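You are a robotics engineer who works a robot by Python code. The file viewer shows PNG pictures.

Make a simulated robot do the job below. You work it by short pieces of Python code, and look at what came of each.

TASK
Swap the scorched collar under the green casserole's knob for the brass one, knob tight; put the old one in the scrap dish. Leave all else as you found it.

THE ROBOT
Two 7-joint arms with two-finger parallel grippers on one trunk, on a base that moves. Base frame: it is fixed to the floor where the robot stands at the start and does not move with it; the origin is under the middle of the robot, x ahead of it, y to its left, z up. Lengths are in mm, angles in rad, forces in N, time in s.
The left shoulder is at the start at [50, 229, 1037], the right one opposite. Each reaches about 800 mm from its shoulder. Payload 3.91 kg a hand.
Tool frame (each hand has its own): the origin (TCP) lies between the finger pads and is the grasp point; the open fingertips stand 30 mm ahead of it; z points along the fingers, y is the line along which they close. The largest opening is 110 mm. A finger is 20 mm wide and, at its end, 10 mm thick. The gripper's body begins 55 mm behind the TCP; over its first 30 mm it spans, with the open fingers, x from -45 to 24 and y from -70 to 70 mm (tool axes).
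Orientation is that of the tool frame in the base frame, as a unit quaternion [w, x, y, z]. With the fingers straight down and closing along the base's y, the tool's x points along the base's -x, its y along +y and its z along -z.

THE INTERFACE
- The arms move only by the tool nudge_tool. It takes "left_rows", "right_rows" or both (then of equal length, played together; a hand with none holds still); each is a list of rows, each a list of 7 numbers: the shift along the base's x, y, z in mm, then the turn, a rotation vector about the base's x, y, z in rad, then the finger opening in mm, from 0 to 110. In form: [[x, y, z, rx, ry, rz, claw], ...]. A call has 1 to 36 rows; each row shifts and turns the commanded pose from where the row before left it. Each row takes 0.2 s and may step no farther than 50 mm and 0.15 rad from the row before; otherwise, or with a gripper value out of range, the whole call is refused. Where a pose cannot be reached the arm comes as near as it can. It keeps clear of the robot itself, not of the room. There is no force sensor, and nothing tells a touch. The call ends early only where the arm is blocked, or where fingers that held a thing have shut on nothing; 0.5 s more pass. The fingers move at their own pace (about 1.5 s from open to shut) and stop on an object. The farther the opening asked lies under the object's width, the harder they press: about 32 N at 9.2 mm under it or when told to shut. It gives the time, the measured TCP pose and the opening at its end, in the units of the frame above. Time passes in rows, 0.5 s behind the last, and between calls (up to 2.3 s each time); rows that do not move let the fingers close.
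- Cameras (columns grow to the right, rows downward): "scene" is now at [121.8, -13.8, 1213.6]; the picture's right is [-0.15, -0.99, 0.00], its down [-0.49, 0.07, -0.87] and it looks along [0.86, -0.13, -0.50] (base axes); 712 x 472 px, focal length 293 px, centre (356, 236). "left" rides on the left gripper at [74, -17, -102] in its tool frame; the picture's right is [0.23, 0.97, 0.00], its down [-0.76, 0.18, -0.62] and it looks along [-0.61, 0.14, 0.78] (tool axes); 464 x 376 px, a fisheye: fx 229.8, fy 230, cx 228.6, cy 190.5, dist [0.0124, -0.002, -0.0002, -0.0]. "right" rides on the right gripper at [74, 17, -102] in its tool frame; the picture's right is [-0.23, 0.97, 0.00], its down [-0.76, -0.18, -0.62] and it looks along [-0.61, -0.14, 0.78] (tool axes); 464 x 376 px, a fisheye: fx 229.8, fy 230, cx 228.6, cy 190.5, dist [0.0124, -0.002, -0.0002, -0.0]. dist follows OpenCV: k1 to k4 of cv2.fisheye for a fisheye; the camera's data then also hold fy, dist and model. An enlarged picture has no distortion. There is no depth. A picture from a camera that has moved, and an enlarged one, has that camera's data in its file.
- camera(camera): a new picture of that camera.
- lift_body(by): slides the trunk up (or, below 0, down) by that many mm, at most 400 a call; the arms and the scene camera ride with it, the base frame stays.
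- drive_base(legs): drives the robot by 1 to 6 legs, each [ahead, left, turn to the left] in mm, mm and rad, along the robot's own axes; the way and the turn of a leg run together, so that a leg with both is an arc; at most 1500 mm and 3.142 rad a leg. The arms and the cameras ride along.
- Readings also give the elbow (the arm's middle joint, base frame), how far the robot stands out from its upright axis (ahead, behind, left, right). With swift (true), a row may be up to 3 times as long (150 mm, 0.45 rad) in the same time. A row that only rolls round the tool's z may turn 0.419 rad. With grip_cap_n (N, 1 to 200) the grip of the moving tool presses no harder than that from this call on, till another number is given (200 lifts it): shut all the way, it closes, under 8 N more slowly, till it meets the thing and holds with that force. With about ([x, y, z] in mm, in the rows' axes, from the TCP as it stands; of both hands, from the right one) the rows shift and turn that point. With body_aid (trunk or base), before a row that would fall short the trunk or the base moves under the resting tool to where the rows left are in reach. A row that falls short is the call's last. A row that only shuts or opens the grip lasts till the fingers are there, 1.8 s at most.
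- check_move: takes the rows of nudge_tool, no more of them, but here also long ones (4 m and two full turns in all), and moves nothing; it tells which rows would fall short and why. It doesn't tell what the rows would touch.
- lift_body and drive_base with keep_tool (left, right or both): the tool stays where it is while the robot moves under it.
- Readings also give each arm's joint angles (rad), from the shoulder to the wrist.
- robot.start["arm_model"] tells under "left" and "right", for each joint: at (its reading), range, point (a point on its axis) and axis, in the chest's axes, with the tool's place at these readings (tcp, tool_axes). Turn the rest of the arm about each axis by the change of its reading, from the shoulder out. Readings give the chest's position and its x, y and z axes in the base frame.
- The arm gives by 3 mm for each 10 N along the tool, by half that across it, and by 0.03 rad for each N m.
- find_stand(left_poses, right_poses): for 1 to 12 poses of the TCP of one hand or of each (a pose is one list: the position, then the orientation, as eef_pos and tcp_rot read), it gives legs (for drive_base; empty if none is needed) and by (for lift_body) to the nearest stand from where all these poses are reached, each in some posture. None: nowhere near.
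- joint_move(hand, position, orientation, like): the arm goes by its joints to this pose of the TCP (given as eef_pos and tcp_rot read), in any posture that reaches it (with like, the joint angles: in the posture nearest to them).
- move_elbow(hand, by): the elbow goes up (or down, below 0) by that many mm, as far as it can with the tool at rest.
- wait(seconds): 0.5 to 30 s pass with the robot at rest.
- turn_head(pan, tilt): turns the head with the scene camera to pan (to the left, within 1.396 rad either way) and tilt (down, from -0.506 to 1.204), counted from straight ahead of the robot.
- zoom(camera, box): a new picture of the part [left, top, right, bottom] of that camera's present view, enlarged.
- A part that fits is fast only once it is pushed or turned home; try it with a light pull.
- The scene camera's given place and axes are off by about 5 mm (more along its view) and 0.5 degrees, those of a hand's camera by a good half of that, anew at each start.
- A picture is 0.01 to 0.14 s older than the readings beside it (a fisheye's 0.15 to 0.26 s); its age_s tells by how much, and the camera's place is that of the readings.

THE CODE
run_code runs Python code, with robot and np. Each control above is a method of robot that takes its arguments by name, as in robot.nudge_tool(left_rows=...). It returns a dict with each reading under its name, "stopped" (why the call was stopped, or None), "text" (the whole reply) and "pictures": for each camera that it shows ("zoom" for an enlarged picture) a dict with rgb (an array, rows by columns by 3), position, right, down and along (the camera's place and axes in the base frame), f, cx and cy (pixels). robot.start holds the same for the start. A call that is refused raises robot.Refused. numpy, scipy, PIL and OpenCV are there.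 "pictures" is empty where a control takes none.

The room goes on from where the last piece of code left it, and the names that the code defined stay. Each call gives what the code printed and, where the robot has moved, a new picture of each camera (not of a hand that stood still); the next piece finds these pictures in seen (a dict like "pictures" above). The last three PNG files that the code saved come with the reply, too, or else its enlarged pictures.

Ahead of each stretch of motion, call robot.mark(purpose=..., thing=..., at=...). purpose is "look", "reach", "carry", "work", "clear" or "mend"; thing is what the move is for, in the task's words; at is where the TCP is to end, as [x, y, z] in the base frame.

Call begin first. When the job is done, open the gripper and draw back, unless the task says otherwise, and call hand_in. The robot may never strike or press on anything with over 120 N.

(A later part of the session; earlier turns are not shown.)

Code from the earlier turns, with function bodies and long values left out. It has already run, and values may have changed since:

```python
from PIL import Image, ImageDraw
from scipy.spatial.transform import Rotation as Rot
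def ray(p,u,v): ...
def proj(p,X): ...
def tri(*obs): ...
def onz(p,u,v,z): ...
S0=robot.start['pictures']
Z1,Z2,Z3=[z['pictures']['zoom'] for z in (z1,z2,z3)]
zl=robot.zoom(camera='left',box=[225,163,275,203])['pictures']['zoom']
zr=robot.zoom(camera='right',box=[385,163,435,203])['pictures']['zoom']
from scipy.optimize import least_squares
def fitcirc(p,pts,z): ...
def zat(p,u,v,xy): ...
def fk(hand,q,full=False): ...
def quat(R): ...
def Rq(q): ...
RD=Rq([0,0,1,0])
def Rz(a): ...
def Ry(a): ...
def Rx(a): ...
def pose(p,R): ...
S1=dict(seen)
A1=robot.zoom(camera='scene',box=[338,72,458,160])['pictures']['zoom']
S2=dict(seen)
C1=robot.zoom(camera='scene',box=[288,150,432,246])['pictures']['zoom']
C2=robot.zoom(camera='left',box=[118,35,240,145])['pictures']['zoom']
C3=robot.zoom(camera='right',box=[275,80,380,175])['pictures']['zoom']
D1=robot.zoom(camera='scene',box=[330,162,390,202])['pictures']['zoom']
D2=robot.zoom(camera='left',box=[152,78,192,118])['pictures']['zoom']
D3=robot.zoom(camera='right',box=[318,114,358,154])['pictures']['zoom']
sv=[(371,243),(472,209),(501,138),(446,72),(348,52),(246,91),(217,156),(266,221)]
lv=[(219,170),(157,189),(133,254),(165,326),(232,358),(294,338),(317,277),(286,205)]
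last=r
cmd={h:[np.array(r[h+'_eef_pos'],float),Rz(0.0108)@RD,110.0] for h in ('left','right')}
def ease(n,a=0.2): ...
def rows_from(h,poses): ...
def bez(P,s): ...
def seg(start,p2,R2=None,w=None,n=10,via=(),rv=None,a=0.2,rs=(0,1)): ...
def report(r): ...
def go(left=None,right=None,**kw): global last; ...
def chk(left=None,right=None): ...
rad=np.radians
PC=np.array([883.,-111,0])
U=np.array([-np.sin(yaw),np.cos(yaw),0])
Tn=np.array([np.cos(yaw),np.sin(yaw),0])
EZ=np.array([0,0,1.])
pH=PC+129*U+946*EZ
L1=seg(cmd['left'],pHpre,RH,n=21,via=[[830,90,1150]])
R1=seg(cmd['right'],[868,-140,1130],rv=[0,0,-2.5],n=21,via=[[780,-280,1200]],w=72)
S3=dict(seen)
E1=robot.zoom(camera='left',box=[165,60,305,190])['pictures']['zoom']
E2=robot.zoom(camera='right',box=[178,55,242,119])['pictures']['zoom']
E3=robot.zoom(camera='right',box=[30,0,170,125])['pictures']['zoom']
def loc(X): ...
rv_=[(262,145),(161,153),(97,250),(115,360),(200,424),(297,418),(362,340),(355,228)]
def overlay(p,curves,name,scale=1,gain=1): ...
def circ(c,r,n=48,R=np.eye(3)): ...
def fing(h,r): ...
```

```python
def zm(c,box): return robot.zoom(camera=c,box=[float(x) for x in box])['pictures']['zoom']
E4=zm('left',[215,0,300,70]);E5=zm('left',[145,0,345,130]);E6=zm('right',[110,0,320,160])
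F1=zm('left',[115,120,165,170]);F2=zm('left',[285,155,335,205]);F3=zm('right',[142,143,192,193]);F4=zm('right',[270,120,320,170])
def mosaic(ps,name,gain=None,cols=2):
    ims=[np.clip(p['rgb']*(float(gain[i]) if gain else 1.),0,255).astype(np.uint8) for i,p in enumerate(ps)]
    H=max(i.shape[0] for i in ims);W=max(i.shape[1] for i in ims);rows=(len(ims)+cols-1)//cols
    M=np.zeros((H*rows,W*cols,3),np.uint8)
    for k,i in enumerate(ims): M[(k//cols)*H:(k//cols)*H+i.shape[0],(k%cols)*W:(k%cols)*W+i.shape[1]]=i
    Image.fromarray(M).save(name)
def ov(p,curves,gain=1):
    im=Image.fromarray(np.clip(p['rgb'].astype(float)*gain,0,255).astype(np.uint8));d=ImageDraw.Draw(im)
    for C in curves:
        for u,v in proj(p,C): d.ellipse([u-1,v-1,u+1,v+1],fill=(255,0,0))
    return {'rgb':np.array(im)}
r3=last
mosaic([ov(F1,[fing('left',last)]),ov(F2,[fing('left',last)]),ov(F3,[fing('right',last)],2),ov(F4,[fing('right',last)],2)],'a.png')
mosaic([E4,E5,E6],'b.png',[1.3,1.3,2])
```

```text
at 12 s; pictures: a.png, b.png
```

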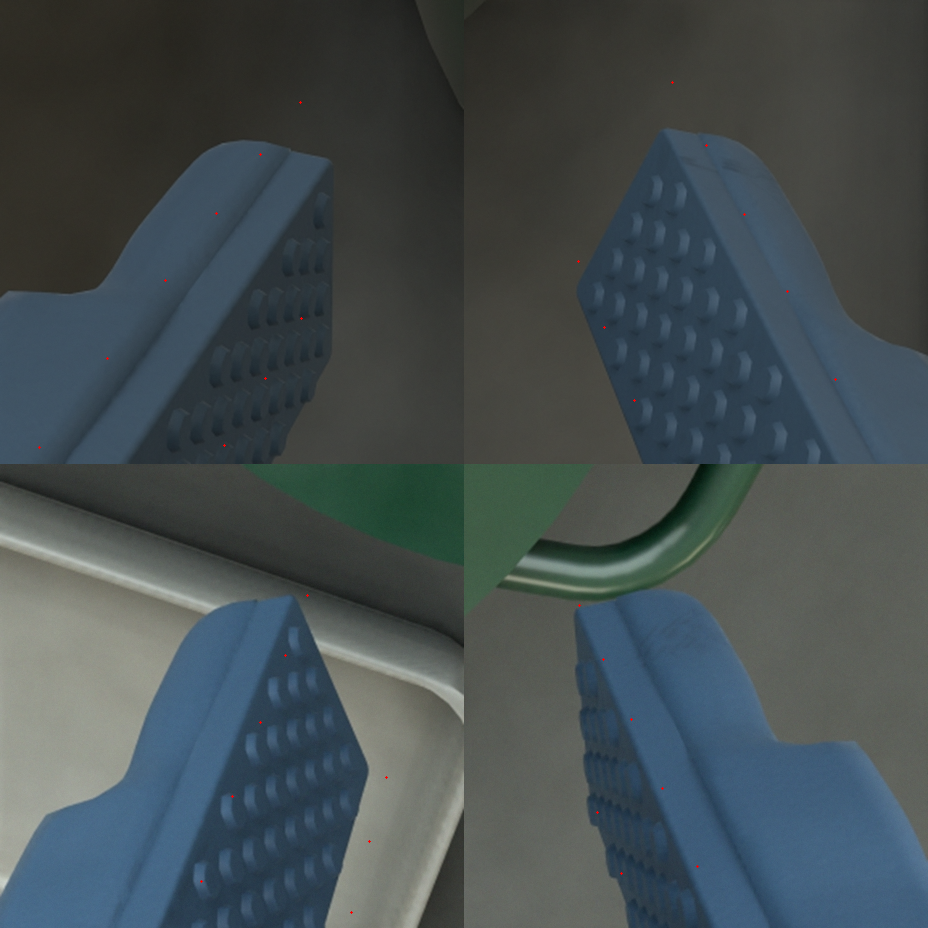

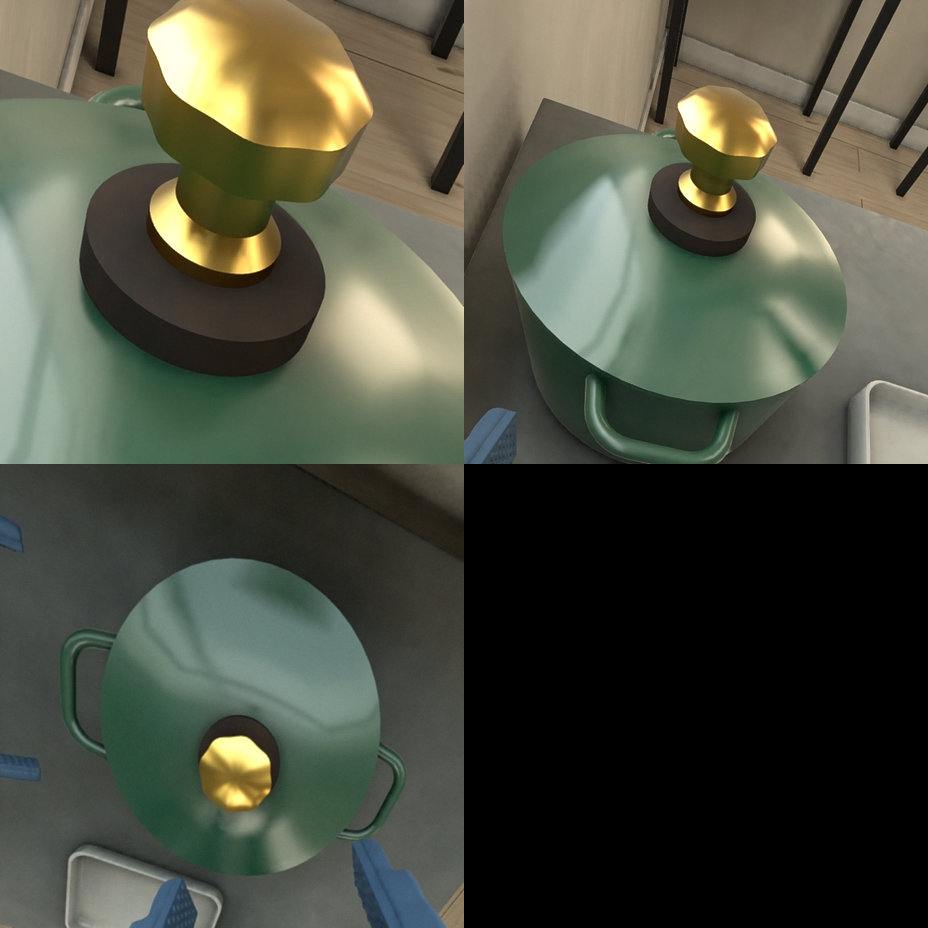

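```python
def camR(p):
    M=np.stack([p['right'],p['down'],p['along']],1);u,s,vt=np.linalg.svd(M);return u@vt
# nominal mount in tool frame (mirror-symmetric mean from the start pictures)
Ml=RD.T@camR(S0['left']);Mr=RD.T@camR(S0['right'])
mir=lambda M:np.diag([1,-1,1.])@M@np.diag([-1,1,1.])
u,s,vt=np.linalg.svd(Ml+mir(Mr));MR={'left':u@vt};MR['right']=mir(MR['left'])
MP={'left':np.array([73.6,-17.1,102*-1.]),'right':np.array([73.6,17.1,-102.])}
def toolpose(h,p):
    R=camR(p)@MR[h].T;return p['position']-R@MP[h],R
for S in (S0,S1,S2,S3):
    for h in ('left','right'):
        t,R=toolpose(h,S[h]);print(h,t,np.array(quat(R)))
for h in cmd:
    t,R=toolpose(h,S3[h]);print('vs cmd',t-cmd[h][0],Rot.from_matrix(R@cmd[h][1].T).as_rotvec()*1000)
print(E1['position'],E4['position'],S3['left']['position'])

G0=dict(cx=877,cy=-112,zl=945,rl=100,zc=971,rc=28,zk=1003,rk=22.7,ph=0.125,zt=848,rb=96,pa=9.5,pz=29,pd=0,bx=655,by=190,bz=860,zcb=963)
GS=dict(pa=(10,1.),pz=(30,.7),pd=(0,.7))
OBS=[]  # (cam, picture, kind, data, pixels)
def addc(c,p,k,pts): OBS.append((c,p,'circ',k,np.array(pts,float)))
def addp(c,p,f,uv): OBS.append((c,p,'pt',f,np.array(uv,float)))
def lobe(k): return lambda g:np.array([g['cx']+g['rk']*np.cos(g['ph']+k*np.pi/4),g['cy']+g['rk']*np.sin(g['ph']+k*np.pi/4),g['zk']])
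def pad(h,p,w,sx,sy):
    t,R=toolpose(h,p);return lambda g:t+R@np.array([sx*g['pa'],sy*(w/2+g['pd']),g['pz']])
for i,(a,b) in enumerate(zip(sv,lv)):
    addp('scene',D1,lobe(4+i),a);addp('left',D2,lobe(4+i),b)
for i,a in enumerate(rv_): addp('right',E2,lobe(i),a)
addp('right',D3,lobe(2),(330,262));addp('right',D3,lobe(3),(308,219))
addp('scene',Z3,lobe(2),(226,132));addp('scene',Z3,lobe(6),(479,121))
bf=lambda g:np.array([g['bx'],g['by'],g['bz']])
addp('scene',Z2,bf,(354.5,220));addp('left',zl,bf,(231.5,247));addp('right',zr,bf,(205.5,242));addp('right',E3,bf,(273,439))
for p,sy,a,b in [(F1,-1,(333,160),(332,355)),(F2,1,(201,128),(113,291))]:
    addp('left',p,pad('left',p,109.8,1,sy),a);addp('left',p,pad('left',p,109.8,-1,sy),b)
addp('right',F3,pad('right',F3,71.9,1,-1),(294,133));addp('right',F3,pad('right',F3,71.9,-1,-1),(369,307));addp('right',F4,pad('right',F4,71.9,1,1),(112,145))
addp('right',C3,pad('right',C3,109.9,1,1),(123,269));addp('right',C3,pad('right',C3,109.9,-1,1),(122,352))
LID=lambda g:(g['cx'],g['cy'],g['zl'],g['rl']);COL=lambda g:(g['cx'],g['cy'],g['zc'],g['rc']);BOT=lambda g:(g['cx'],g['cy'],g['zt'],g['rb']);COLB=lambda g:(g['cx'],g['cy'],g['zcb'],g['rc'])
addc('scene',D1,COL,[(191,300),(205,345),(250,385),(305,404),(360,409),(420,402),(470,382),(512,340),(527,292),(510,243),(205,248)])
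addc('scene',D1,COLB,[(358,444),(260,425),(460,423)])
addc('left',D2,COL,[(143,205),(152,168),(180,133),(235,116),(285,130),(325,168),(350,225),(349,280),(325,320)])
addc('right',E2,COL,[(92,220),(108,152),(150,98),(235,69),(310,90),(368,145),(396,240),(385,305)])
addc('left',E4,COL,[(85,225),(100,186),(150,163),(300,227),(325,283),(305,327),(245,342),(170,323),(110,280)])
addc('left',E4,COLB,[(232,376),(160,360)])
addc('left',E5,LID,[(40,232),(60,172),(140,134),(345,205),(383,300),(350,372),(240,402),(130,372),(60,300)])
addc('right',E6,LID,[(235,94),(150,130),(103,236),(140,350),(255,411),(345,365),(381,250),(340,140)])
addc('scene',C1,LID,[(112,245),(355,68),(603,240),(358,423),(140,340),(575,330),(180,122),(540,125)])
addc('left',C2,LID,[(106,245),(232,113),(399,290),(275,424)])
addc('scene',A1,LID,[(155,182),(553,192),(355,290),(300,81)])
addc('scene',Z1,LID,[(165,212),(560,201),(360,273)])
addc('scene',Z1,BOT,[(190,380),(245,428),(366,446),(490,421),(543,368)])
addc('scene',A1,BOT,[(340,444),(220,412),(470,402)])
CAMS=['scene','left','right'];ME={c:np.zeros(6) for c in CAMS}
def cor(c,p,me=None):
    e=(ME if me is None else me)[c];R=camR(p);q=dict(p);q['position']=p['position']+R@e[:3];R=R@Rot.from_rotvec(e[3:]).as_matrix()
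    q['right'],q['down'],q['along']=R.T;return q
def solve(verbose=True):
    global G,ME
    keys=list(G0)
    def unpack(x): return dict(zip(keys,x)),{c:x[len(keys)+6*i:len(keys)+6*i+6]*[1,1,1,.001,.001,.001] for i,c in enumerate(CAMS)}
    def res(x,show=False):
        g,me=unpack(x);out=[]
        for c,p,k,f,uv in OBS:
            q=cor(c,p,me)
            if k=='pt':
                X=f(g);dist=np.linalg.norm(X-q['position']);o,d=ray(q,*uv);e=np.cross(X-o,d);sg=0.2+dist*0.001
            else:
                x0,y0,z0,r0=f(g);e=[]
                for a in uv:
                    o,d=ray(q,*a);P=o+d*(z0-o[2])/d[2];n=np.array([P[0]-x0,P[1]-y0,0]);rr=np.linalg.norm(n);n/=rr;t=np.cross(EZ,n);m=np.cross(t,d);m/=np.linalg.norm(m);e.append((rr-r0)*abs(m@n))
                e=np.array(e);sg=0.2+np.linalg.norm(P-o)*0.001
            if show and np.abs(e).max()>2*sg: print(c,k,uv[:2].tolist(),e.round(1))
            out+=list(e/sg)
        for c in CAMS:
            s=1 if c=='scene' else .6
            out+=list(me[c]/(s*np.array([3.5,3.5,6,.006,.006,.006])))
        for k,(m,s) in GS.items(): out.append((g[k]-m)/s)
        return np.array(out)
    s=least_squares(res,[G0[k] for k in keys]+[0]*18,loss='soft_l1')
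    G,ME=unpack(s.x);res(s.x,verbose);sd=np.sqrt(np.diag(np.linalg.pinv(s.jac.T@s.jac)))
    print({k:(round(float(G[k]),3),round(float(d),1)) for k,d in zip(keys,sd)});print({c:(ME[c]*[1,1,1,1e3,1e3,1e3]).round(1) for c in CAMS},s.cost)
solve()
```

```text
left [ 457.998   98.512 1152.512] [-0.001  0.     1.    -0.   ]
right [ 349.702 -227.488 1147.488] [ 0.001  0.     1.    -0.   ]
left [ 458.437   98.372 1352.322] [ 0. -0.  1. -0.]
right [ 348.882 -226.492 1346.758] [0. 0. 1. 0.]
left [ 806.02    -7.287 1351.421] [-0.    -0.005  1.    -0.   ]
right [ 698.929 -334.432 1346.683] [-0.    -0.005  1.    -0.   ]
left [863.086  53.161 971.973] [ 0.323  0.654 -0.58   0.362]
right [ 867.484 -137.871 1129.316] [ 0.001  0.947  0.321 -0.002]
vs cmd [ 0.458 -1.755  2.127] [-2.151  3.06  -3.53 ]
vs cmd [-0.516  2.129 -0.684] [-3.792  2.859  1.316]
[ 874.8  102.6 1088.3] [ 874.8  102.6 1088.3] [ 874.8  102.6 1088.3]
right pt [262.0, 145.0] [ 1.2  0.3 -0.2]
left circ [[143.0, 205.0], [152.0, 168.0]] [-0.  -0.2 -0.2 -0.1 -0.3 -1.2 -1.4 -0.6  0.2]
left circ [[40.0, 232.0], [60.0, 172.0]] [-1.2 -0.1  0.3  3.8  0.1 -1.   0.   2.6  0.1]
right circ [[235.0, 94.0], [150.0, 130.0]] [-0.2 -1.3 -1.8 -4.2 -0.4  0.4  0.4  1.9]
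scene circ [[112.0, 245.0], [355.0, 68.0]] [-0.3  0.2  0.  -0.   2.6  0.4  0.3  0.8]
scene circ [[340.0, 444.0], [220.0, 412.0]] [ 0.2 -0.1 -4.1]
{'cx': (876.322, 0.3), 'cy': (-111.503, 0.3), 'zl': (949.789, 0.6), 'rl': (100.47, 0.2), 'zc': (976.366, 0.6), 'rc': (27.733, 0.1), 'zk': (1007.263, 0.6), 'rk': (22.488, 0.1), 'ph': (0.115, 0.0), 'zt': (857.349, 1.2), 'rb': (94.957, 0.9), 'pa': (9.585, 0.2), 'pz': (29.996, 0.6), 'pd': (0.842, 0.3), 'bx': (661.612, 1.4), 'by': (194.231, 0.8), 'bz': (860.343, 1.4), 'zcb': (968.493, 0.7)}
{'scene': array([ 0.9,  1.2,  5.6, -3.6, -5.3,  7. ]), 'left': array([-0.8, -3.1, -6.4,  0.9,  1.3,  2.1]), 'right': array([ 0.1,  1. , -3.6,  1.9, -0.7, -7.3])} 70.40538125975134
at 12 s; pictures: none, as the robot has not moved
```

```python
from scipy.ndimage import map_coordinates, gaussian_filter
VN={}
def vk(p): return tuple(np.round(p['position'],1))
def cor(c,p,me=None,vn=None):
    e=(ME if me is None else me)[c];R=camR(p);q=dict(p);q['position']=p['position']+R@e[:3]+(VN if vn is None else vn).get(vk(p),0);R=R@Rot.from_rotvec(e[3:]).as_matrix()
    q['right'],q['down'],q['along']=R.T;return q
def rays(q,uv):
    uv=np.atleast_2d(uv)
    if q.get('model')=='fisheye': return q['position'],np.array([ray(q,*a)[1] for a in uv])
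    d=np.outer((uv[:,0]-q['cx'])/q['f'],q['right'])+np.outer((uv[:,1]-q['cy'])/q['f'],q['down'])+q['along']
    return q['position'],d/np.linalg.norm(d,axis=1)[:,None]
def circres(q,uv,c4):
    x0,y0,z0,r0=c4;o,d=rays(q,uv);P=o+d*((z0-o[2])/d[:,2])[:,None];n=P-[x0,y0,z0];rr=np.linalg.norm(n,axis=1);n/=rr[:,None]
    m=np.cross(np.cross(EZ,n),d);m/=np.linalg.norm(m,axis=1)[:,None]
    return (rr-r0)*np.abs((m*n).sum(1)),np.linalg.norm(P-o,axis=1).mean()
def snap(q,uv,c4,rng=8):
    im=gaussian_filter(np.sqrt(q['rgb'].astype(float)),(1.2,1.2,0));out=[]
    for a in np.atleast_2d(uv):
        e=circres(q,np.array([a,a+[1,0],a+[0,1]]),c4)[0];n=e[1:]-e[0];n/=np.linalg.norm(n);t=np.array([-n[1],n[0]])
        s=np.arange(-rng,rng+.01,.25)
        pr=np.mean([np.stack([map_coordinates(im[...,k],[a[1]+s*n[1]+j*t[1],a[0]+s*n[0]+j*t[0]],order=1,mode='nearest') for k in range(3)],1) for j in (-2,-1,0,1,2)],0)
        g=np.linalg.norm(pr[4:]-pr[:-4],axis=1);out.append(a+n*s[2+g.argmax()])
    return np.array(out)
for i,(c,p,k,f,uv) in enumerate(OBS):
    if k=='circ' and f is LID: OBS[i]=(c,p,k,f,snap(cor(c,p),uv,f(G),9))
OBS=[o for o in OBS if o[3] is not BOT]
for k in ('zt','rb'): G0.pop(k)
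VPRI={}
def solve(verbose=True):
    global G,ME,VN
    keys=list(G0);views=sorted({vk(o[1]) for o in OBS});n=len(keys)
    def unpack(x): return dict(zip(keys,x)),{c:x[n+6*i:n+6*i+6]*[1,1,1,.001,.001,.001] for i,c in enumerate(CAMS)},{v:x[n+18+3*i:n+21+3*i] for i,v in enumerate(views)}
    def res(x,show=False):
        g,me,vn=unpack(x);out=[];cache={}
        for c,p,k,f,uv in OBS:
            own=f.__qualname__.startswith('pad');key=(id(p),own)
            if key not in cache: cache[key]=cor(c,p,me,{} if own else vn)
            q=cache[key]
            if k=='pt':
                X=f(g);dist=np.linalg.norm(X-q['position']);o,d=ray(q,*uv);v=X-o;e=v-d*(v@d);sg=0.2+dist*0.001
            else:
                e,dist=circres(q,uv,f(g));sg=0.1+dist*0.0007
            if show and np.abs(e).max()>2.5*sg: print(c,k,uv[:2].round().tolist(),e.round(1))
            out+=list(e/sg)
        for c in CAMS:
            s=1 if c=='scene' else .6
            out+=list(me[c]/(s*np.array([3.5,3.5,6,.006,.006,.006])))
        for v in views:
            m,s=VPRI.get(v,(0,1.));out+=list((vn[v]-m)/s)
        for k,(m,s) in GS.items(): out.append((g[k]-m)/s)
        return np.array(out)
    x0=[G.get(k,G0[k]) for k in keys]+[x for c in CAMS for x in ME[c]*[1,1,1,1e3,1e3,1e3]]+[x for v in views for x in VN.get(v,np.zeros(3))]
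    s=least_squares(res,x0,loss='soft_l1',f_scale=2,max_nfev=15)
    G,ME,VN=unpack(s.x);res(s.x,verbose);sd=np.sqrt(np.diag(np.linalg.pinv(s.jac.T@s.jac)))
    print({k:(round(float(G[k]),2),round(float(d),1)) for k,d in zip(keys,sd)});print({c:(ME[c]*[1,1,1,1e3,1e3,1e3]).round(1) for c in CAMS},s.cost)
    if verbose: print([v.round(1).tolist() for v in VN.values()])
def fkw(h,r):
    T,R=fk(h,r[h+'_joint angles']);A=np.array(r['chest axes']).T;return A@T+r['chest position'],A@R
for h in cmd: print(h,fkw(h,r3)[0]-cmd[h][0])
solve()
PC=np.array([G['cx'],G['cy'],0])
X,e=tri((cor('left',E1),348,283),(cor('scene',C1),134,329),(cor('left',C2),394,249),(cor('right',C3),353,168));print(loc(X),e)
z=X[2]
print([loc(onz(cor('left',E1),*uv,z)) for uv in [(93,250),(359,305),(111,217),(348,282),(200,353)]])
print([loc(onz(cor('right',E6),*uv,z)) for uv in [(100,165),(95,291),(68,205),(69,255),(396,315),(378,355)]])
```

```text
left [ 0.64  -1.588  1.19 ]
right [-0.276  0.806 -2.006]
left circ [[143.0, 205.0], [152.0, 168.0]] [-0.2 -0.3 -0.2 -0.  -0.1 -1.  -1.2 -0.5  0.2]
{'cx': (876.83, 0.6), 'cy': (-112.09, 0.7), 'zl': (948.83, 1.1), 'rl': (100.46, 0.3), 'zc': (975.46, 1.1), 'rc': (27.8, 0.1), 'zk': (1006.34, 1.1), 'rk': (22.6, 0.1), 'ph': (0.11, 0.0), 'pa': (9.55, 0.2), 'pz': (30.01, 0.6), 'pd': (0.75, 0.4), 'bx': (662.91, 1.2), 'by': (194.08, 0.9), 'bz': (859.7, 1.4), 'zcb': (967.61, 1.1)}
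{'scene': array([ 0.8,  0.1,  5.4, -5.9, -3.5,  5.5]), 'left': array([-0.5, -3.3, -6.2, -0.7, -0.1,  0.2]), 'right': array([ 0.2,  0.7, -3.3,  0.8, -2.1, -5.1])} 35.69743521668286
[[0.2, -0.5, -0.2], [-0.1, 0.3, 0.3], [-0.3, -0.4, -0.7], [0.8, 0.1, 0.6], [-0.1, 0.1, -0.3], [-1.0, 0.7, -0.1], [-0.9, 0.3, -0.0], [0.5, 0.1, -0.0], [0.8, -0.8, 0.4]]
[ 95.1 -34.5 938.3] [1.3, 1.6, 0.7, 2.6]
[array([103.1,  40.9, 938.3]), array([102. , -36.9, 938.3]), array([ 91.1,  38. , 938.3]), array([ 95. , -33.1, 938.3]), array([127.8,   7.7, 938.3])]
[array([104.8,  41.2, 938.3]), array([107.4, -36.3, 938.3]), array([125.1,  13.4, 938.3]), array([125.6, -17.1, 938.3]), array([-122. ,   18. ,  938.3]), array([-124.1,  -15.3,  938.3])]
at 12 s; pictures: none, as the robot has not moved
```

```python
cmd['left'][0]=cmd['left'][0]+[.6,-1.5,1.7];cmd['right'][0]=cmd['right'][0]+[-.3,.8,-1.5]
pH=PC+130*U+2.2*Tn+947*EZ
RH=Rz(rad(6.3))@Rx(-rad(58))@Rz(np.pi/2)@RD
L=seg(cmd['left'],pH,RH,n=8);L+=[L[-1]]+[[pH,RH,60]]
R=seg(cmd['right'],PC+1060*EZ,Rz(rad(-286))@RD,n=21,via=[PC+1110*EZ])
robot.mark(purpose='reach',thing="green casserole's handle and knob",at=[float(x) for x in PC+1012*EZ])
r=go(L,R)
```

```text
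left [863.4, 19.1, 948.0] err [0.2 1.9 1. ] [-0.001  0.005 -0.004] w 76.4 q [1.262, 0.796, -1.709, 1.4, -0.576, 0.752, -1.548]
right [875.9, -113.3, 1061.3] err [-0.9 -1.2  1.3] [-0.002 -0.001 -0.002] w 71.9 q [2.005, 0.0, -2.278, 1.194, -0.85, 1.169, 2.74]
stopped None t 16.2 chest [348.3, -111.4, 1236.0]
at 16 s; pictures: scene, right, left
```

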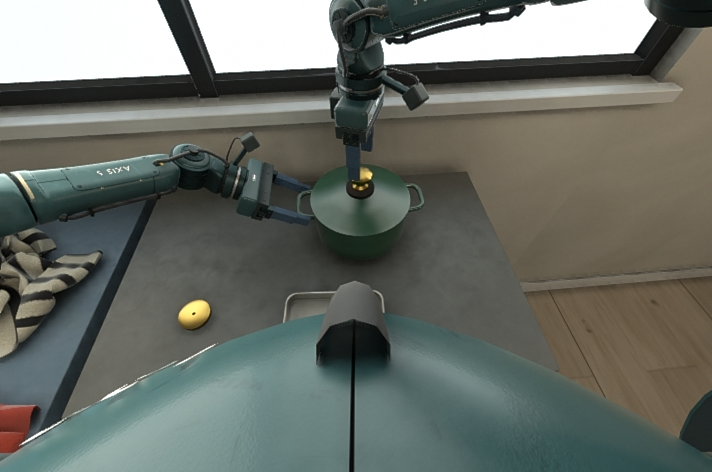

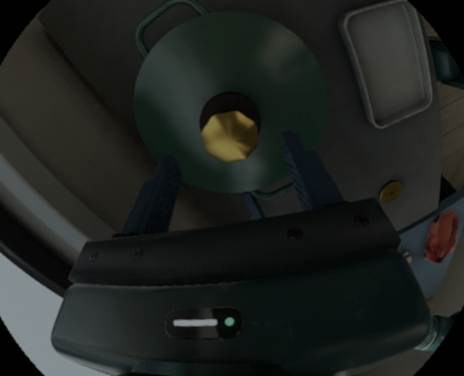

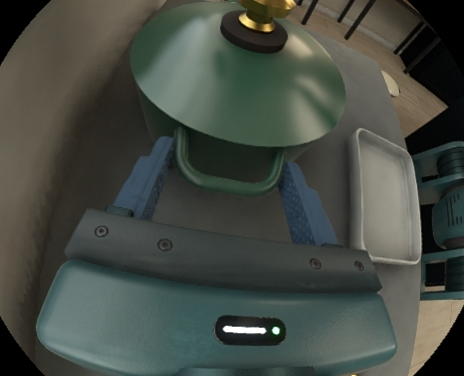

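```python
S4=dict(seen);r4=last
H1=zm('right',[190,85,272,167]);H2=zm('right',[125,5,335,200]);H3=zm('scene',[288,150,432,246]);H4=zm('left',[210,0,305,65]);H5=zm('right',[370,172,410,212])
def model(g): return [circ([g['cx'],g['cy'],g['zc']],g['rc']),circ([g['cx'],g['cy'],g['zl']],g['rl']),[lobe(k)(g) for k in range(8)],[bf(g)]]
mosaic([ov(cor('right',H1),model(G),3),ov(cor('right',H2),model(G),3),ov(cor('left',H4),model(G),1.3),ov(cor('right',H5),model(G),3)],'a.png')
mosaic([C1,H3],'b.png',cols=1)
for h in cmd: print(h,fkw(h,r4)[0]-cmd[h][0],toolpose(h,S4[h])[0]-cmd[h][0])
```

```text
left [-0.449  1.066 -0.417] [-1.79   2.419  0.18 ]
right [-0.532 -1.413 -0.994] [-1.496 -0.032  1.647]
at 16 s; pictures: a.png, b.png
```

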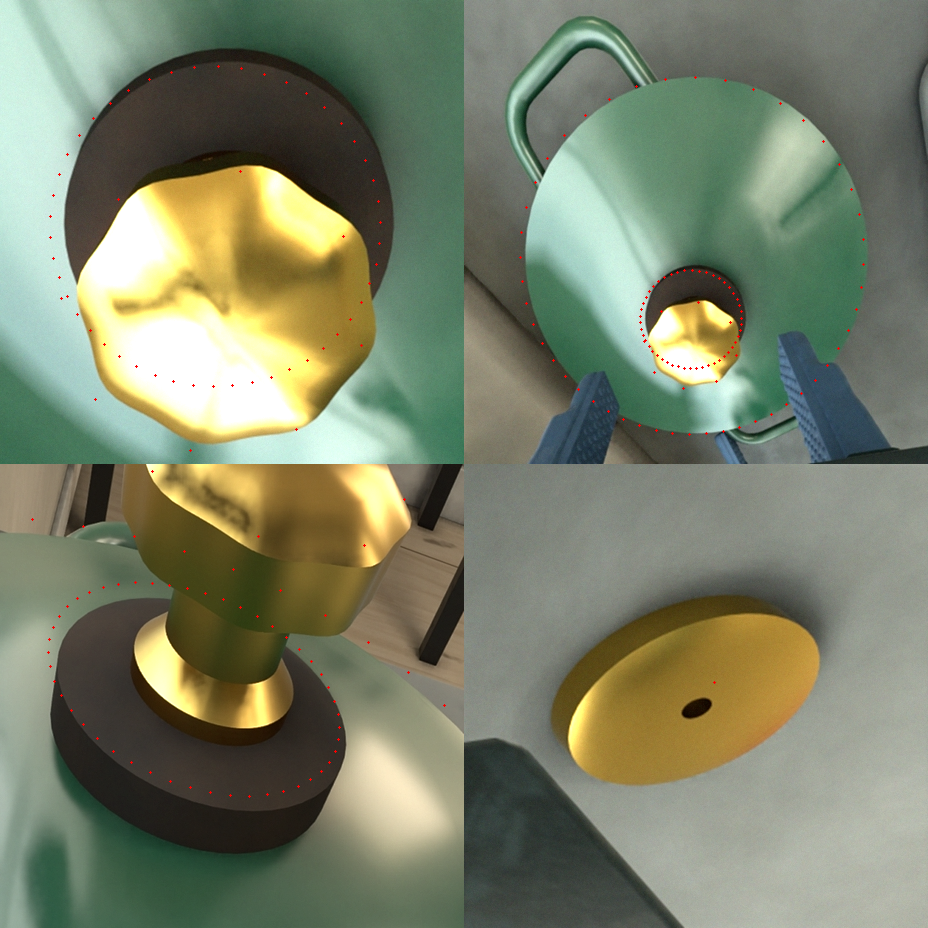

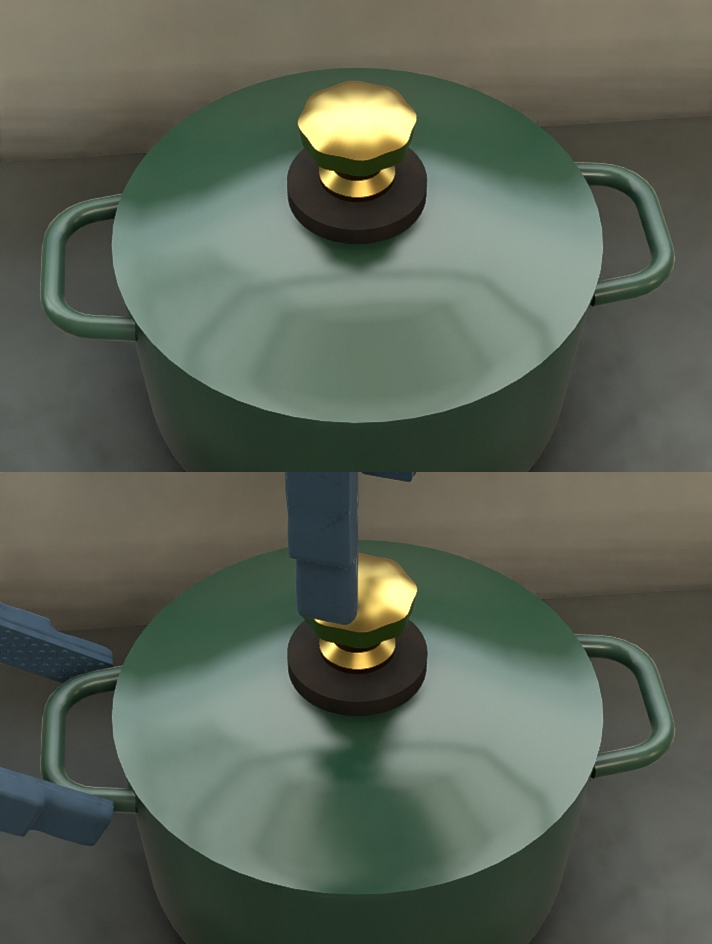

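```python
def addlobes(c,p,pts):
    P=proj(cor(c,p),[lobe(k)(G) for k in range(8)])
    for a in pts: addp(c,p,lobe(int(np.linalg.norm(P-a,axis=1).argmin())),a)
addlobes('right',H1,[(257,166),(135,193),(78,293),(110,394),(205,443),(310,425),(375,340),(359,232)])
addlobes('left',H4,[(411,59),(372,102),(262,95),(165,30)])
addc('right',H1,COL,snap(cor('right',H1),[(65,222),(77,160),(125,95),(229,61),(330,95),(380,160),(393,222),(385,272),(72,268)],COL(G),4))
addc('right',H2,LID,snap(cor('right',H2),[(61,255),(110,130),(230,77),(355,130),(403,255),(385,335),(90,355),(215,432)],LID(G),8))
addc('left',H4,COL,snap(cor('left',H4),[(58,185),(80,148),(140,134),(320,217),(346,280),(320,330),(250,346),(160,326),(85,265)],COL(G),5))
addp('right',H5,bf,(232.5,244))
def setpri(r,S):
    for h in ('left','right'):
        if h in S:
            t=toolpose(h,S[h])[0];est=(t+np.array(r[h+'_eef_pos'])+fkw(h,r)[0])/3;VPRI[vk(S[h])]=(est-t,.6)
setpri(r3,S3);setpri(r4,S4)
solve()
def intool(h,p,X):
    t,R=toolpose(h,p);return R.T@(np.array(X)-t-VN.get(vk(p),0))
K=np.array([G['cx'],G['cy'],G['zk']])
t,Rr=toolpose('right',H1);t=t+VN[vk(H1)]
print('tcp',t,'knob-tcp',K-t,'tool',intool('right',H1,K),Rot.from_matrix(Rr@cmd['right'][1].T).as_rotvec()*1000)
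```

```text
left circ [[143.0, 205.0], [152.0, 168.0]] [-0.2 -0.3 -0.2 -0.1 -0.1 -1.  -1.3 -0.5  0.2]
right pt [232.0, 244.0] [-5.2 -3.1 -1. ]
{'cx': (876.03, 0.3), 'cy': (-112.28, 0.4), 'zl': (947.31, 0.7), 'rl': (100.65, 0.2), 'zc': (974.12, 0.7), 'rc': (27.91, 0.1), 'zk': (1005.02, 0.7), 'rk': (22.64, 0.1), 'ph': (0.11, 0.0), 'pa': (9.56, 0.2), 'pz': (29.74, 0.6), 'pd': (0.77, 0.3), 'bx': (663.36, 1.1), 'by': (195.07, 0.9), 'bz': (859.73, 1.1), 'zcb': (966.26, 0.7)}
{'scene': array([ 0.2,  1. ,  4.8, -7. , -3.3,  8.8]), 'left': array([-0.6, -3.3, -6.3, -1.3,  0.5,  0.8]), 'right': array([ 0.1,  1.1, -3.9,  1.3, -1.9, -6.9])} 70.32150721719643
[[0.2, 0.1, -0.1], [-0.0, 0.1, 0.3], [0.1, -0.4, -0.3], [0.8, 0.5, 0.7], [-0.3, -0.2, -0.3], [-1.5, 0.2, -0.5], [-2.3, -0.1, -0.3], [1.2, -0.8, -0.3], [1.3, -0.6, 0.3], [-0.2, 0.3, -1.1], [0.2, -1.2, -1.1]]
tcp [ 876.496 -112.942 1061.308] knob-tcp [ -0.464   0.663 -56.293] tool [-0.648  0.725 56.29 ] [-2.86  -0.948 -1.778]
at 16 s; pictures: none, as the robot has not moved
```

```python
OBS=[o for o in OBS if not any(o[1] is p for p in (Z1,Z2,Z3,A1,zl,zr))]
solve()
K=np.array([G['cx'],G['cy'],G['zk']]);PC=np.array([G['cx'],G['cy'],0])
t,Rr=toolpose('right',H1);t=t+VN[vk(H1)];print('tcp',t,'knob-tcp',K-t)
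assert np.linalg.norm((K-t)[:2])<2
cmd['right'][0]=t.copy()
pK=PC+1013*EZ
R=seg(cmd['right'],pK,n=6,w=62);R+=[[pK,R[-1][1],0]]
robot.mark(purpose='reach',thing="green casserole's knob",at=[float(x) for x in pK])
r=go(right=R)
J1=zm('scene',[330,162,390,202]);J2=zm('left',[210,0,305,65]);J3=zm('right',[170,110,310,240])
```

```text
right pt [262.0, 145.0] [ 0.3 -1.1 -0. ]
left circ [[143.0, 205.0], [152.0, 168.0]] [-0.2 -0.3 -0.2 -0.  -0.1 -1.  -1.3 -0.5  0.2]
{'cx': (876.22, 0.4), 'cy': (-112.28, 0.4), 'zl': (947.83, 0.7), 'rl': (100.42, 0.3), 'zc': (974.54, 0.7), 'rc': (27.86, 0.1), 'zk': (1005.36, 0.7), 'rk': (22.6, 0.1), 'ph': (0.11, 0.0), 'pa': (9.57, 0.2), 'pz': (30.16, 0.6), 'pd': (0.85, 0.3), 'bx': (680.05, 2.0), 'by': (174.82, 2.8), 'bz': (881.69, 2.7), 'zcb': (966.69, 0.7)}
{'scene': array([ 1.3,  0.9,  5.7, -6.7, -4.2,  3.3]), 'left': array([-0.5, -3.4, -6.1, -0.2,  0.3,  0.3]), 'right': array([-0.1,  0.6, -4. , -1. , -1.4, -4. ])} 42.881424467332565
[[0.0, -0.1, -0.2], [-2.3, 0.1, -0.8], [-1.4, 0.1, -0.4], [1.5, -0.7, -0.1], [1.3, -0.7, 0.5], [-0.1, 0.1, -1.0], [0.1, -1.0, -1.1]]
tcp [ 876.871 -112.787 1061.501] knob-tcp [ -0.648   0.507 -56.142]
left [863.5, 19.1, 948.0] err [0.3 1.9 1. ] [-0.002  0.005 -0.008] w 76.3 q [1.262, 0.796, -1.709, 1.4, -0.576, 0.752, -1.548]
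right [875.3, -112.6, 1012.6] err [-0.9 -0.3 -0.4] [-0.003 -0.002 -0.   ] w 42.4 q [1.923, -0.021, -2.316, 1.187, -0.89, 1.086, 2.758]
stopped None t 18.7 chest [348.4, -111.4, 1236.0]
at 19 s; pictures: scene, right, 049_zoom.png, 050_zoom.png, 051_zoom.png
```

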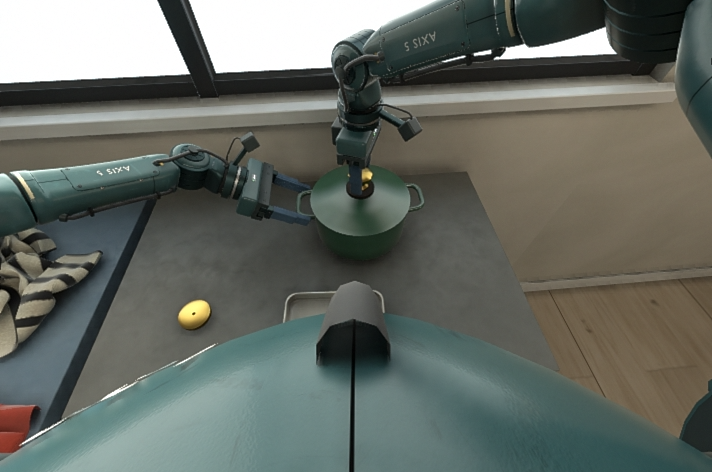

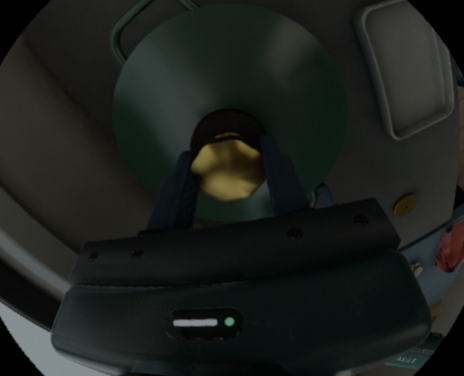

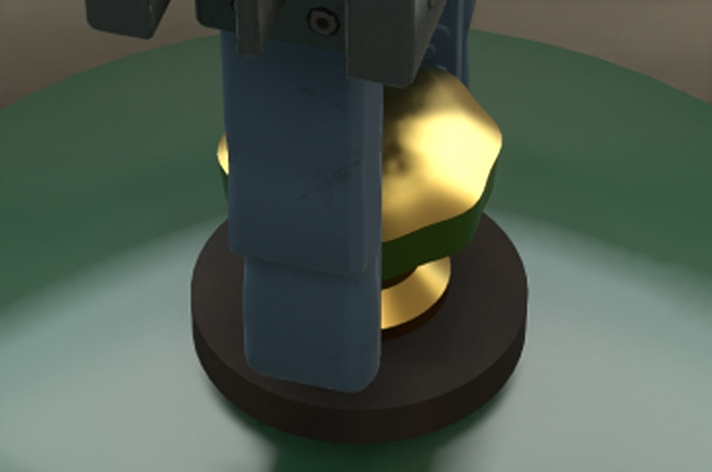

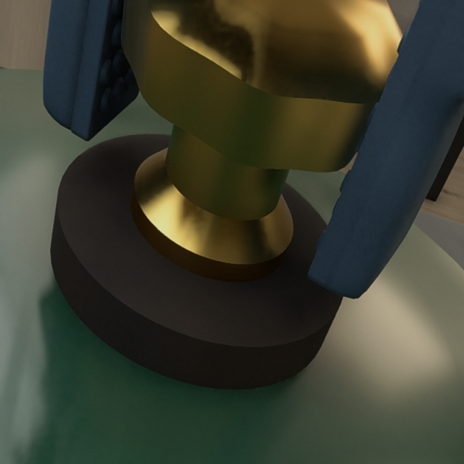

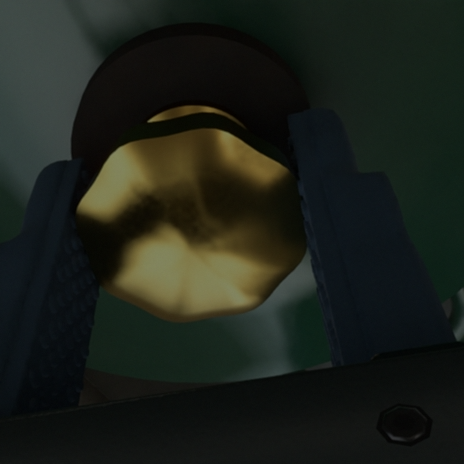

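```python
def roll(start,steps,dz=0):
    p,R,w=start;c=np.cumsum(steps);return [[p+EZ*dz*a/c[-1],Rz(a)@R,w] for a in c]
def steps(total,mx=0.36,ramp=(0.08,0.16,0.26),end=(0.24,0.12)):
    s=np.sign(total);rest=abs(total)-sum(ramp)-sum(end);n=int(np.ceil(rest/mx));return [s*x for x in list(ramp)+[rest/n]*n+list(end)]
robot.mark(purpose='work',thing="green casserole's knob",at=[float(x) for x in pK])
r=go(right=roll(cmd['right'],steps(rad(135),ramp=(.05,.08,.12,.18,.26))))
K1=zm('scene',[288,150,432,246]);K2=zm('left',[210,0,305,65]);K3=zm('right',[170,110,310,240])
mosaic([J2,K2,J3,K3],'a.png',[1.6,1.6,3,3]);mosaic([H3,K1],'b.png',cols=1)
```

```text
left [863.5, 19.2, 948.0] err [0.3 2.  1. ] [-0.001  0.004 -0.007] w 76.3 q [1.26, 0.796, -1.707, 1.398, -0.576, 0.752, -1.552]
right [875.4, -112.7, 1013.0] err [-0.8 -0.4  0. ] [0.003 0.003 0.003] w 42.4 q [1.775, 0.084, -2.039, 1.183, -1.19, 1.244, 0.49]
stopped None t 21.3 chest [348.4, -111.4, 1236.9]
at 21 s; pictures: scene, right, a.png, b.png
```

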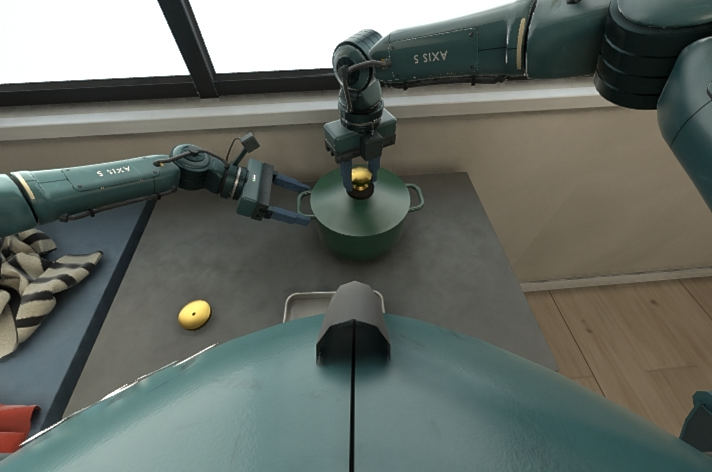

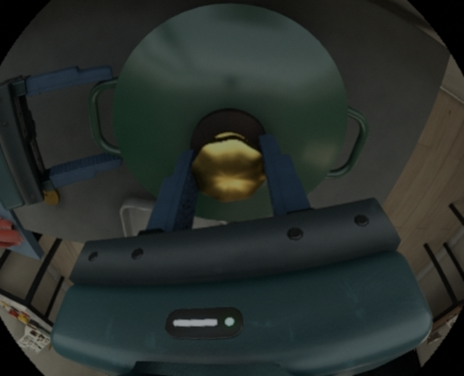

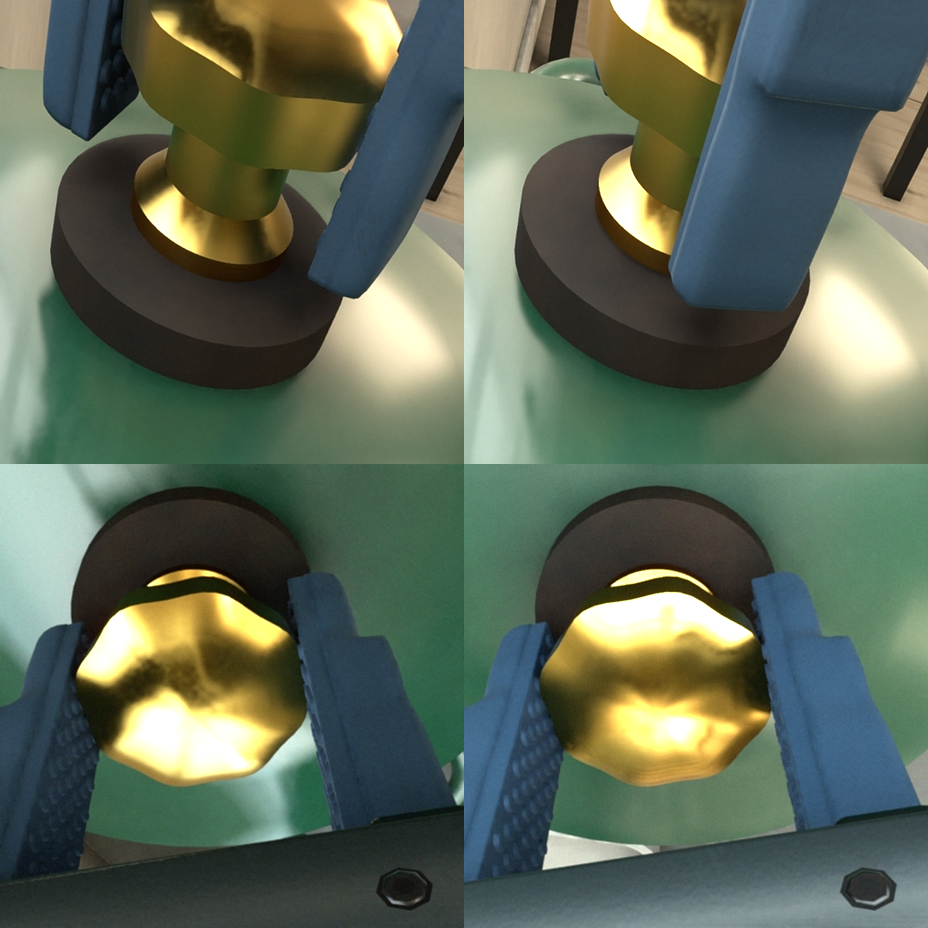

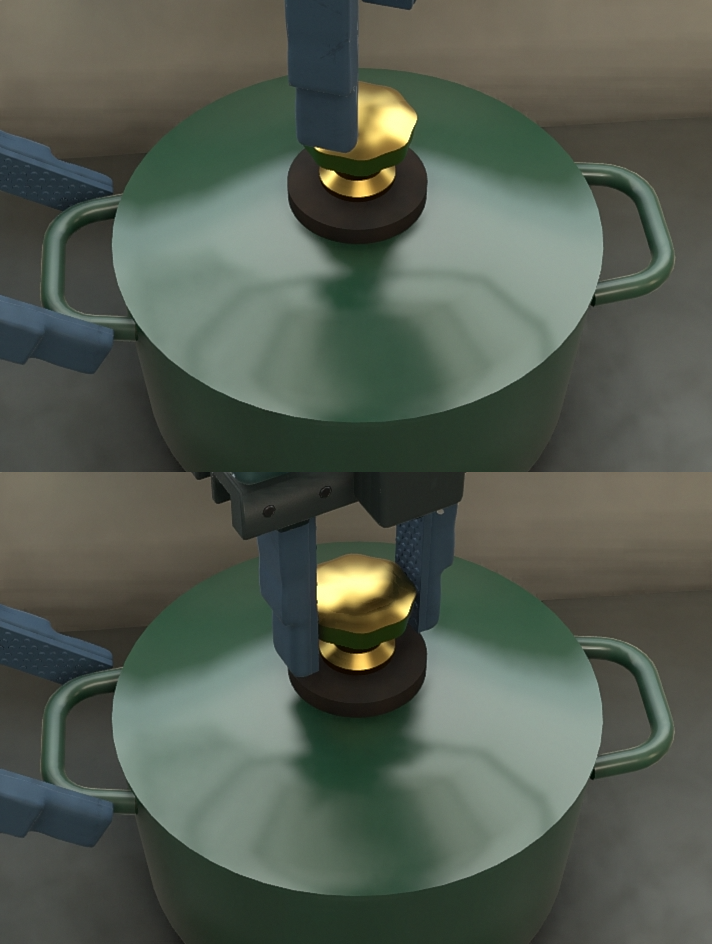

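```python
r=go(right=roll(cmd['right'],steps(rad(180)),dz=2.0))
K4=zm('scene',[330,162,390,202]);K5=zm('left',[210,0,305,65]);K6=zm('right',[170,110,310,240])
mosaic([J2,K5,J3,K6],'a.png',[1.6,1.6,3,3]);mosaic([D1,K4],'b.png',cols=1)
```

```text
left [863.5, 19.2, 948.1] err [0.3 2.  1.1] [-0.001  0.004 -0.007] w 76.3 q [1.26, 0.796, -1.707, 1.398, -0.576, 0.752, -1.55]
right [876.4, -110.9, 1013.7] err [ 0.2  1.4 -1.3] [-0.003 -0.003  0.006] w 42.4 q [1.649, 0.127, -1.819, 1.185, -1.41, 1.382, -2.609]
stopped None t 24.0 chest [348.3, -111.7, 1236.6]
at 24 s; pictures: scene, right, a.png, b.png
```

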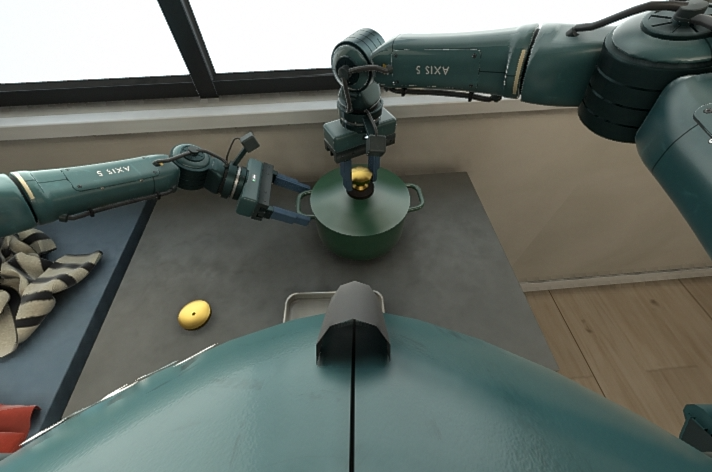

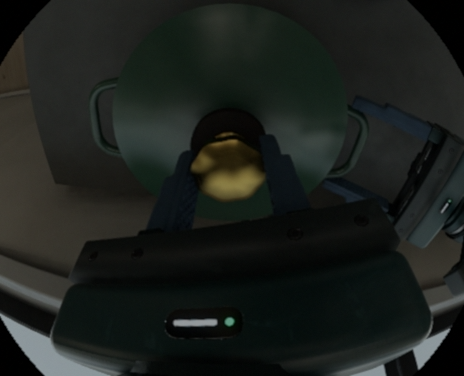

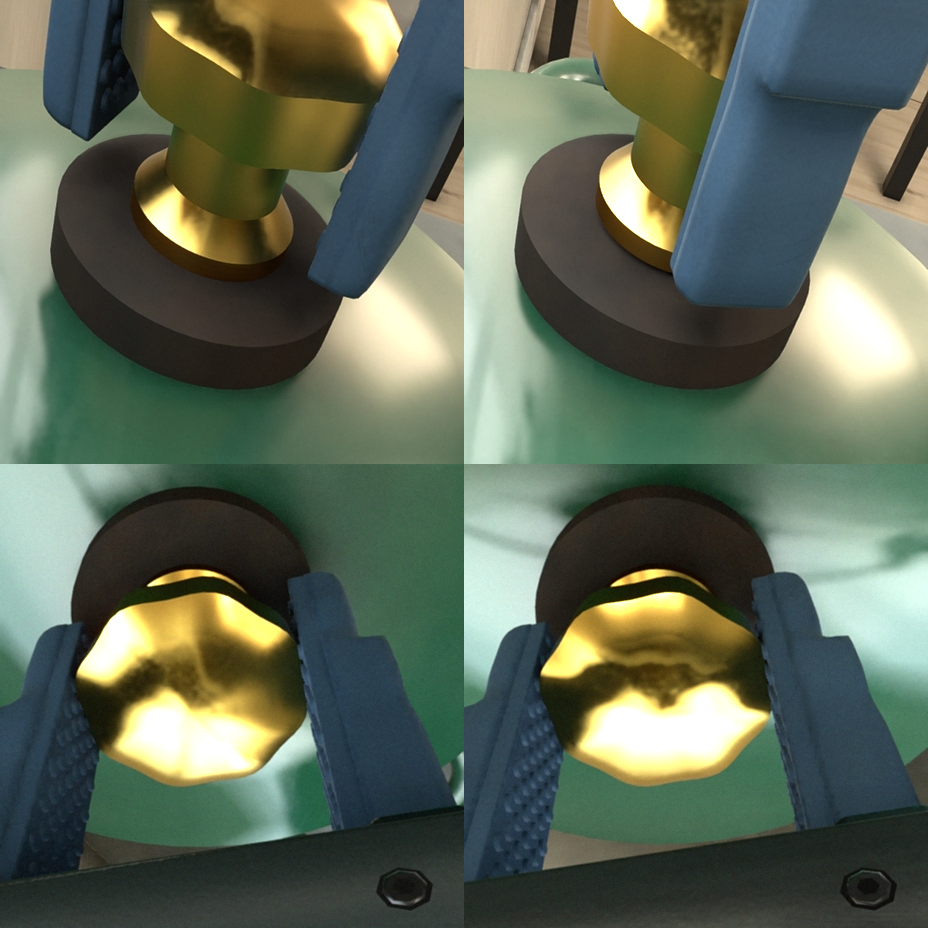

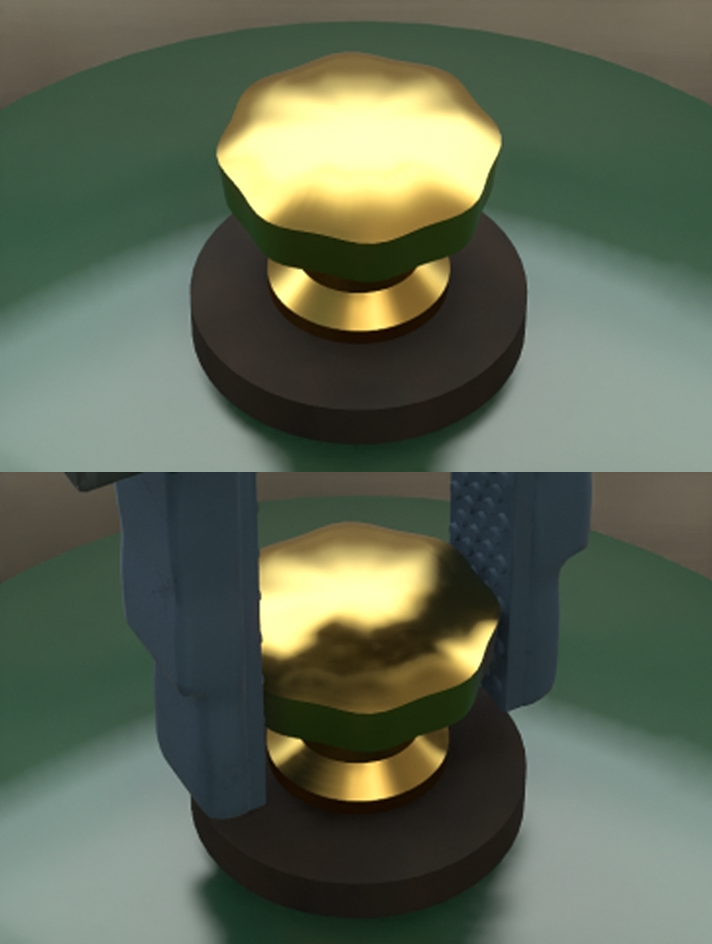

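```python
def regrip(back,z):
    p,R,w=cmd['right'];P=[[p,R,56]];P+=roll(P[-1],steps(back,mx=.41,ramp=(.15,.3),end=(.3,.15)),dz=z-p[2]);P+=[P[-1],[P[-1][0],P[-1][1],0]];return P
robot.mark(purpose='work',thing="green casserole's knob",at=[float(x) for x in pK+[0,0,3]])
r=go(right=regrip(-rad(315),1013.9))
K7=zm('left',[210,0,305,65]);K8=zm('right',[170,110,310,240])
assert 41<r['right_width']<44.5
r=go(right=roll(cmd['right'],steps(rad(315),mx=.4),dz=2.8))
K4=zm('scene',[330,162,390,202]);K5=zm('left',[210,0,305,65]);K6=zm('right',[170,110,310,240])
mosaic([K7,K5,K8,K6],'a.png',[1.6,1.6,3,3]);mosaic([D1,K4],'b.png',cols=1)
```

```text
left [863.5, 19.3, 948.1] err [0.3 2.1 1.1] [-0.001  0.004 -0.007] w 76.2 q [1.26, 0.796, -1.707, 1.398, -0.576, 0.752, -1.55]
right [875.0, -111.6, 1013.2] err [-1.2  0.7 -0.7] [ 0.     0.003 -0.002] w 42.4 q [1.915, -0.016, -2.306, 1.182, -0.897, 1.094, 2.756]
stopped None t 29.0 chest [348.4, -111.4, 1236.6]
left [863.6, 19.3, 948.1] err [0.4 2.1 1.1] [-0.003  0.003 -0.005] w 76.2 q [1.262, 0.798, -1.707, 1.4, -0.576, 0.752, -1.55]
right [876.5, -112.9, 1013.0] err [ 0.3 -0.6 -3.7] [0.001 0.002 0.006] w 42.4 q [1.66, 0.127, -1.834, 1.183, -1.389, 1.372, -2.615]
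stopped None t 32.8 chest [348.6, -111.3, 1236.0]
at 33 s; pictures: scene, a.png, b.png
```

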